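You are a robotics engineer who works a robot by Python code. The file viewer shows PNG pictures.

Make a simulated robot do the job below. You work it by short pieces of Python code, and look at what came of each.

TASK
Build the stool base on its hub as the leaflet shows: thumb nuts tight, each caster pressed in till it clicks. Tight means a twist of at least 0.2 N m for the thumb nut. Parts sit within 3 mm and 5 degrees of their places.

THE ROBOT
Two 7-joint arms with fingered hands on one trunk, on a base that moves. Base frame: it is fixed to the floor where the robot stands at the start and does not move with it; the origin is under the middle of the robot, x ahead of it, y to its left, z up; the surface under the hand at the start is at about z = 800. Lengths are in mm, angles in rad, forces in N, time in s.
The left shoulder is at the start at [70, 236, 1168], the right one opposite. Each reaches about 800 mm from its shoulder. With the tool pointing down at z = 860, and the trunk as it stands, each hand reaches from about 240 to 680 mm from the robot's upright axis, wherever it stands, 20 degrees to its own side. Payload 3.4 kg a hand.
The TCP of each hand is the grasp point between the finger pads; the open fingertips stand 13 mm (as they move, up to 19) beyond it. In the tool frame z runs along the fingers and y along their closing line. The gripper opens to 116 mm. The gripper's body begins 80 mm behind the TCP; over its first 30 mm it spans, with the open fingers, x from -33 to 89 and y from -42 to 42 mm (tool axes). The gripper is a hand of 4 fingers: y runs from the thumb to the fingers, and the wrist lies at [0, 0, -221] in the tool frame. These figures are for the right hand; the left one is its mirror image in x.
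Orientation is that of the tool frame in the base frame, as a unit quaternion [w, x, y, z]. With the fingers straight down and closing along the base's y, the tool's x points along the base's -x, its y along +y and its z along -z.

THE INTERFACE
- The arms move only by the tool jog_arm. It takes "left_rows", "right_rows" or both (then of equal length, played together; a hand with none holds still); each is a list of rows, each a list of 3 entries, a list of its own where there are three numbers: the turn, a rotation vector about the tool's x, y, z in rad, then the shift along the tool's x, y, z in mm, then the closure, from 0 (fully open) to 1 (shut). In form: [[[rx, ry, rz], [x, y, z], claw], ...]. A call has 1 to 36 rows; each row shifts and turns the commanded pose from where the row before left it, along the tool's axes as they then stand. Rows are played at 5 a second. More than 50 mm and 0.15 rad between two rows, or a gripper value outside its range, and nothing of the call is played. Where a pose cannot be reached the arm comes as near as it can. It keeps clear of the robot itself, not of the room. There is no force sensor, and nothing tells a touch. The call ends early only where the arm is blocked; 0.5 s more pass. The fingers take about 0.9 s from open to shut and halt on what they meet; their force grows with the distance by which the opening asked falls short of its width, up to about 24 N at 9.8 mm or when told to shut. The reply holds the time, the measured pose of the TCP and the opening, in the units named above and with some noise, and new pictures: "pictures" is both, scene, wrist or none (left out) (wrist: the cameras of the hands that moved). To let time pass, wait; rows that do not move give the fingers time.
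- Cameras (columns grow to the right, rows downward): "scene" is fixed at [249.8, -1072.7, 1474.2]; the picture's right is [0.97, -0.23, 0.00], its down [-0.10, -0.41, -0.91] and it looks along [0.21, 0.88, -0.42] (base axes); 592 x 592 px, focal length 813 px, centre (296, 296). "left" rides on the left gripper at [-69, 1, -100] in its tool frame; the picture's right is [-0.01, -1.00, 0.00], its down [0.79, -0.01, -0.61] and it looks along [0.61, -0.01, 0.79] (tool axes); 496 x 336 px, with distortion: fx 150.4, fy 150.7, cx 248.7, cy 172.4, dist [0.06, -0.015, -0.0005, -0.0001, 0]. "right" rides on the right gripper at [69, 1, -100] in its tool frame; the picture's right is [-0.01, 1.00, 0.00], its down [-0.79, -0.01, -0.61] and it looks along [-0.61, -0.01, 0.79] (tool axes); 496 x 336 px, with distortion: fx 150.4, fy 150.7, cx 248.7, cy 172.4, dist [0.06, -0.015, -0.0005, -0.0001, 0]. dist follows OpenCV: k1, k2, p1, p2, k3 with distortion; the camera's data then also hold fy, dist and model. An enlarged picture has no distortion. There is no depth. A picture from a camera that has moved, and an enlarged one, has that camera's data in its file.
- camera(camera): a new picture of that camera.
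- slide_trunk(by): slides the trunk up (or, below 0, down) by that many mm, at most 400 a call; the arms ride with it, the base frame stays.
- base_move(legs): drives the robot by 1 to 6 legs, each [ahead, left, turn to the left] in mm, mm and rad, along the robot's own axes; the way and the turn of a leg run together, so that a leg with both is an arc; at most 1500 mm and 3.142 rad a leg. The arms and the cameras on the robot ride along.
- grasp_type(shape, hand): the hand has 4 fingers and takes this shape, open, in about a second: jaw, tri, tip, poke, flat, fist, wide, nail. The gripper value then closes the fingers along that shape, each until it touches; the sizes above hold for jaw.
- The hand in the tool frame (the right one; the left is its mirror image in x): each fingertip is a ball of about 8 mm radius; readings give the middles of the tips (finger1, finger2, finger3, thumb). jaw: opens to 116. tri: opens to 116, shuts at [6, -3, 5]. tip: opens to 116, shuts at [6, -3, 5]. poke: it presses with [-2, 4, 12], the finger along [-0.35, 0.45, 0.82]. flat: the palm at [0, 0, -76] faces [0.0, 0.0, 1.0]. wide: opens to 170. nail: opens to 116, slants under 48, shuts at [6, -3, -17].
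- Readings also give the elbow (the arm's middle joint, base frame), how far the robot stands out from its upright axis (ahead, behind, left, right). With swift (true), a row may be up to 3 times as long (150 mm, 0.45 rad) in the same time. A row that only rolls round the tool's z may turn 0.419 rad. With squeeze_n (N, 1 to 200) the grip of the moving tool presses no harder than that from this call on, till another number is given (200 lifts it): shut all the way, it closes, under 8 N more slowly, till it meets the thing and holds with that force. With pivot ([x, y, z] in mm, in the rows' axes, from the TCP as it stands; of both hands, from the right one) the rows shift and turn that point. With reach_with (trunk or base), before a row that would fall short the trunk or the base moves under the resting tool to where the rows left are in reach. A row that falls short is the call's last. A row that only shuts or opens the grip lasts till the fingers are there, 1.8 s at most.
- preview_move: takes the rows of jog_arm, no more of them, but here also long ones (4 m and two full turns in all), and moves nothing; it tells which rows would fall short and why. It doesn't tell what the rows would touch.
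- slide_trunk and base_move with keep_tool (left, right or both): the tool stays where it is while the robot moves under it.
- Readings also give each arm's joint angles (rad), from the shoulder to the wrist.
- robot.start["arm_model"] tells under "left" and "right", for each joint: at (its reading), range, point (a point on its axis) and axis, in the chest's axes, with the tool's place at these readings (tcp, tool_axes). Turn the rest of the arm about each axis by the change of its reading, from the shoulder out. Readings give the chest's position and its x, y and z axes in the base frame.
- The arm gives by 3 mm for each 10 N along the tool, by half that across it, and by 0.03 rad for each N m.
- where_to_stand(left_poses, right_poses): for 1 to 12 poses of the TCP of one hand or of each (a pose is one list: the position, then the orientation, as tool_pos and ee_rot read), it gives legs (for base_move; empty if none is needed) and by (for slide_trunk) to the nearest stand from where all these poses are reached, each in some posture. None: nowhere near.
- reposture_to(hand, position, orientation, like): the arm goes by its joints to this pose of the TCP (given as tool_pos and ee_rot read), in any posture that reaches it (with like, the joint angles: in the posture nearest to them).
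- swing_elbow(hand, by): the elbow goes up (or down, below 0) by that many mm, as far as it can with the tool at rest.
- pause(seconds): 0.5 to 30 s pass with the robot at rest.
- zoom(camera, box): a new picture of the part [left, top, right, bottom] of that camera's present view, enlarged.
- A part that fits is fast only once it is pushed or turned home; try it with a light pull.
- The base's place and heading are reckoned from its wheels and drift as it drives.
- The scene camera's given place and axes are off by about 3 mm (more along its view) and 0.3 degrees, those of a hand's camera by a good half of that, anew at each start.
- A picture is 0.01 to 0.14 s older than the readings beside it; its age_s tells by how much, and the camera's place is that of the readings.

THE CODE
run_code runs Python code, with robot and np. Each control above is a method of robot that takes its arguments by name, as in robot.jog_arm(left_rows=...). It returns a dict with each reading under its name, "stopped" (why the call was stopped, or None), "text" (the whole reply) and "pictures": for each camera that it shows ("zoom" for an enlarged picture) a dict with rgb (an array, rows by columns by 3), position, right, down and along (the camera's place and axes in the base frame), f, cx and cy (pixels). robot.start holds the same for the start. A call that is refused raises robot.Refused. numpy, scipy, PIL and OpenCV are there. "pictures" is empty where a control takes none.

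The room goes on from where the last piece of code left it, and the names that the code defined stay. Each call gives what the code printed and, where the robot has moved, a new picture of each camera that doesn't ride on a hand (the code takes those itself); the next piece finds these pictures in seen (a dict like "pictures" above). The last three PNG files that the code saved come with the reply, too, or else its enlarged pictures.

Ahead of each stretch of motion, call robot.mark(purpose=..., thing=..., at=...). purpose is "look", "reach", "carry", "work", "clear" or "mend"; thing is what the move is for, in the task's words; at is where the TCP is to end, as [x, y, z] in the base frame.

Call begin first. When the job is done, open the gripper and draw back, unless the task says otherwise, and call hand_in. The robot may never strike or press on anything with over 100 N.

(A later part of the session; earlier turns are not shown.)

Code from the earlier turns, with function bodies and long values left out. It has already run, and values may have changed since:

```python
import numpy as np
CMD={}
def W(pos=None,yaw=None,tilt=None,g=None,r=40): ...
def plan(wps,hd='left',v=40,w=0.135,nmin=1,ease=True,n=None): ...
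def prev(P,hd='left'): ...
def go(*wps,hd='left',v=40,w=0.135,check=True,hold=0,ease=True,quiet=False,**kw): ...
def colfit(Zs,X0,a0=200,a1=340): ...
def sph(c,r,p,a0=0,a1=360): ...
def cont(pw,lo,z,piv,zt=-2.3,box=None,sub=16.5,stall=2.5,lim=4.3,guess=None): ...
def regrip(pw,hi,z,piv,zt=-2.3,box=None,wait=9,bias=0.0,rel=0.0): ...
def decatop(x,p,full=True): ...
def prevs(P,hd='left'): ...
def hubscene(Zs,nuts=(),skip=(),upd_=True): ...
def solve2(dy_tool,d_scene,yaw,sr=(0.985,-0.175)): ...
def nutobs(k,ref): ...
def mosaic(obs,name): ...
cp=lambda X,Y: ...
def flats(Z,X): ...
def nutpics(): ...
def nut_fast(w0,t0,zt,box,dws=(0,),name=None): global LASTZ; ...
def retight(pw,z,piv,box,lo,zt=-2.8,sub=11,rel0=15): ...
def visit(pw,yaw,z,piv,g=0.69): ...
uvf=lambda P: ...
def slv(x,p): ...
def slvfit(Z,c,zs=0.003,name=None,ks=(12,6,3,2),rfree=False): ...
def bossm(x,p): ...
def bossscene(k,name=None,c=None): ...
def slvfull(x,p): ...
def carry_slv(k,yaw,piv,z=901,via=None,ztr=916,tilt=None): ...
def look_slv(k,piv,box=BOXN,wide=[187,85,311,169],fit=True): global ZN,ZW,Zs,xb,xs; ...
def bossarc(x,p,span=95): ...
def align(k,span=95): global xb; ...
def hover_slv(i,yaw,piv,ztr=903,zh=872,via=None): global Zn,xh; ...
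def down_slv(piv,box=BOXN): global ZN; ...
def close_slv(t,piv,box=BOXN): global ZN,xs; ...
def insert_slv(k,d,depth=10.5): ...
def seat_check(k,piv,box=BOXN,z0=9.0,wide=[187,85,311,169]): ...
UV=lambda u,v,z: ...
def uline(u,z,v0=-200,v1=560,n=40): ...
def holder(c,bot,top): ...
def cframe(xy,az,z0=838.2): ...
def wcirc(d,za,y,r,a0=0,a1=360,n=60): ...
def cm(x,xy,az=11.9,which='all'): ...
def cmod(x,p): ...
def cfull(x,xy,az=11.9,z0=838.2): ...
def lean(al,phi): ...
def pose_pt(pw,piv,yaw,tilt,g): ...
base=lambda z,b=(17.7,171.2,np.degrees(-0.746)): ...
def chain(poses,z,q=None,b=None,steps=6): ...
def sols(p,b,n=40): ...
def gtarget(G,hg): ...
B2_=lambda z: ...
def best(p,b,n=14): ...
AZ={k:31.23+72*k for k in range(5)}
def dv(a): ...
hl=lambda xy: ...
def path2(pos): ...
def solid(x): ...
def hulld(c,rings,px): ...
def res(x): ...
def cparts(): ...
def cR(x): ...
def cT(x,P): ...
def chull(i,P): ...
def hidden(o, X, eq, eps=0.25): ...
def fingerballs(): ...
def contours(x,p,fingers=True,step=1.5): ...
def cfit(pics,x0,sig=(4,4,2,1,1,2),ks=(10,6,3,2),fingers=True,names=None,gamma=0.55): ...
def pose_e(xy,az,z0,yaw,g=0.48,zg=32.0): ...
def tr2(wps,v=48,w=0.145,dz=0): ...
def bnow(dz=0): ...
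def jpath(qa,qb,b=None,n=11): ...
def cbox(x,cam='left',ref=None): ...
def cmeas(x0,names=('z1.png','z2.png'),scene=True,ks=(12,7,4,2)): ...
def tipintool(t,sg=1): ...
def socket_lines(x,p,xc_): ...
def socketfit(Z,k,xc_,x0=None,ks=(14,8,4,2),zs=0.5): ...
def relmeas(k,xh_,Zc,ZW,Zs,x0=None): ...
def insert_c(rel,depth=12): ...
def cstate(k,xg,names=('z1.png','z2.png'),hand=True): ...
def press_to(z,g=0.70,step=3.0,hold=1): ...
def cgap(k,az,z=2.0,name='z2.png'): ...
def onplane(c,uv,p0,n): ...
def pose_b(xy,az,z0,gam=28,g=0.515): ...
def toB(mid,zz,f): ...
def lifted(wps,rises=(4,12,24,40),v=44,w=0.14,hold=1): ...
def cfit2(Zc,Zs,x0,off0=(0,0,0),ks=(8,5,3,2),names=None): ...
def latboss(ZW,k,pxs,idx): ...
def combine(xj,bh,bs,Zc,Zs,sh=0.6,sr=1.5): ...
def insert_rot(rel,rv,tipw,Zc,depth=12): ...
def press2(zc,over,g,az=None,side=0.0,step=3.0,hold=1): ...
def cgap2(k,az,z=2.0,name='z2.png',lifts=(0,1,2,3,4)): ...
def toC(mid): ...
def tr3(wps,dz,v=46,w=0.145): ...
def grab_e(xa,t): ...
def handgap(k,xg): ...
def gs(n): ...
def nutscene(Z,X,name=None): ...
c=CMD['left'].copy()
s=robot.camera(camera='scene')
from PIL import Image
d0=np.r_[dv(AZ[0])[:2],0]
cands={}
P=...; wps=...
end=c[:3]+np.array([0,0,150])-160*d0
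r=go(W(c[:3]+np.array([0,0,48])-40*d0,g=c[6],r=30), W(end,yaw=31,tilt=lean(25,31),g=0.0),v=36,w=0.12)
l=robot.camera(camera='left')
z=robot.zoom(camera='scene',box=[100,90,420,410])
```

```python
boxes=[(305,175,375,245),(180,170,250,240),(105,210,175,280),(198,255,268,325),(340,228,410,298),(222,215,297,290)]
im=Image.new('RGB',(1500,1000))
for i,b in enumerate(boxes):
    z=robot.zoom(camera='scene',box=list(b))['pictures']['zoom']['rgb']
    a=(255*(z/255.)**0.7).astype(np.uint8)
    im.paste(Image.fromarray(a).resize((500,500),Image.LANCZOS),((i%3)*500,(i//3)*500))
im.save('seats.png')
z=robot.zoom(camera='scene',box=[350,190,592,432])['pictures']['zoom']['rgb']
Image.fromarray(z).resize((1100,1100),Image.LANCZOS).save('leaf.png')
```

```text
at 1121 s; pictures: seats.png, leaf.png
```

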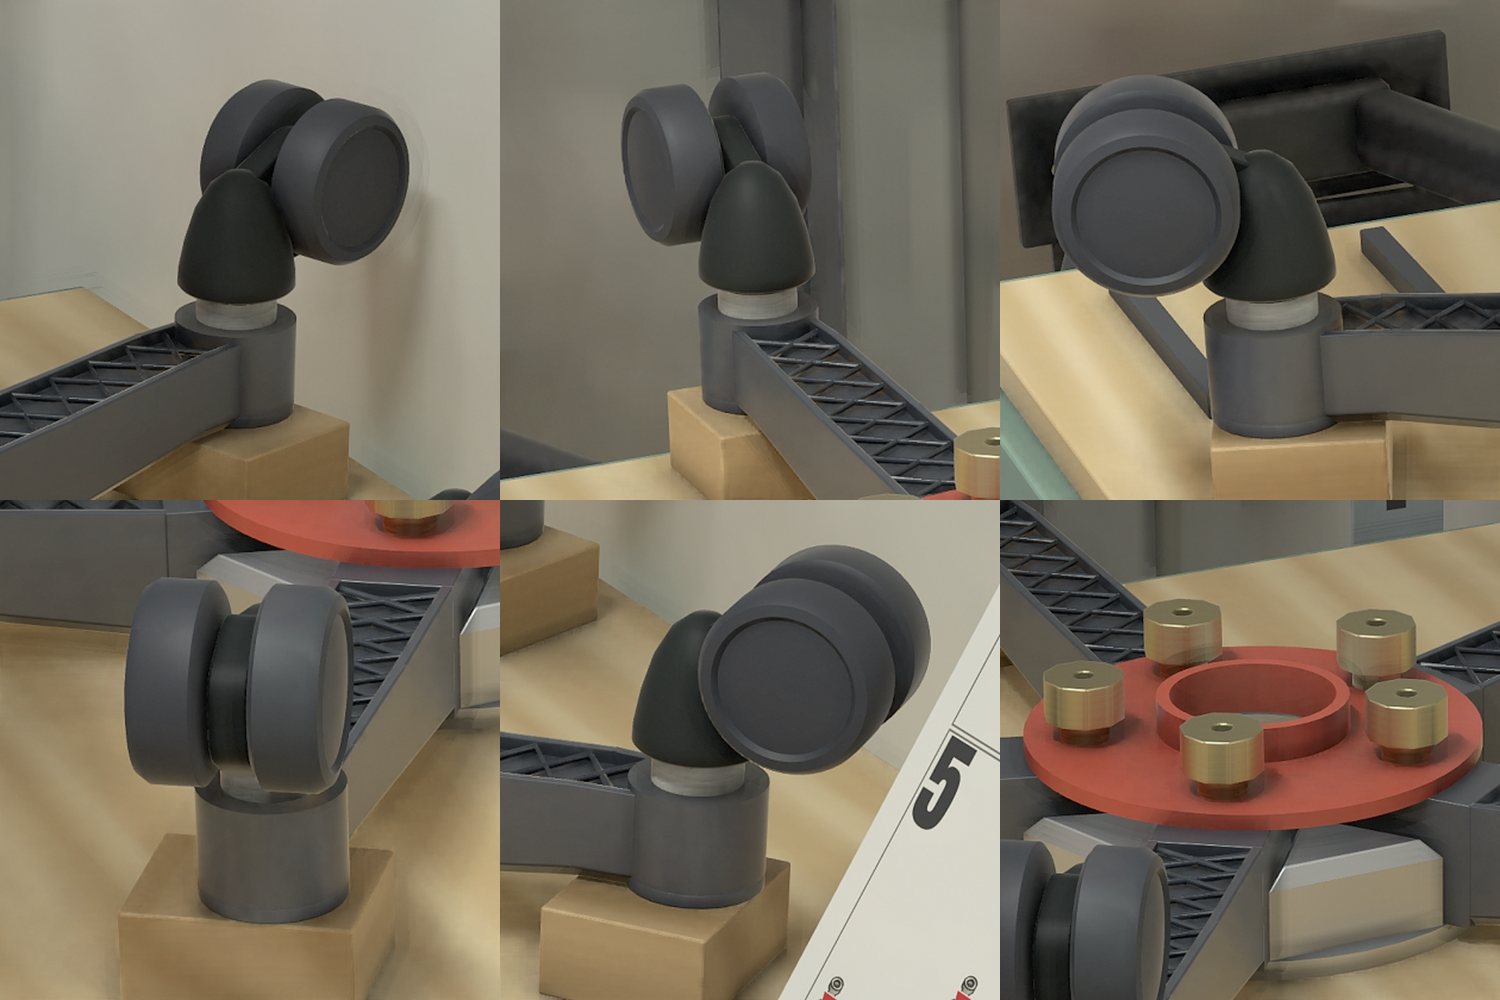

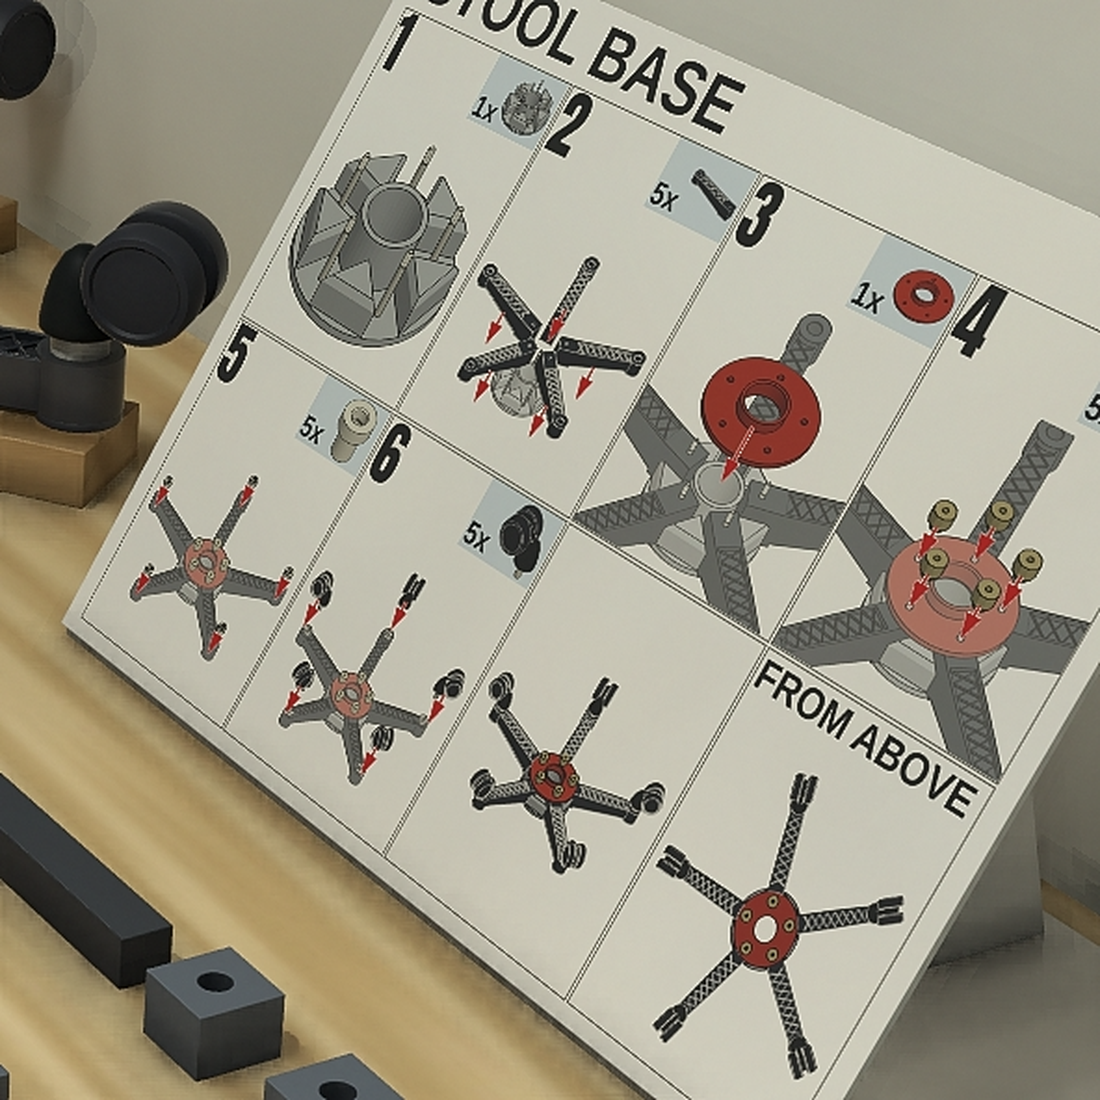

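Request:
hand_in()

```text
Handed in.
```

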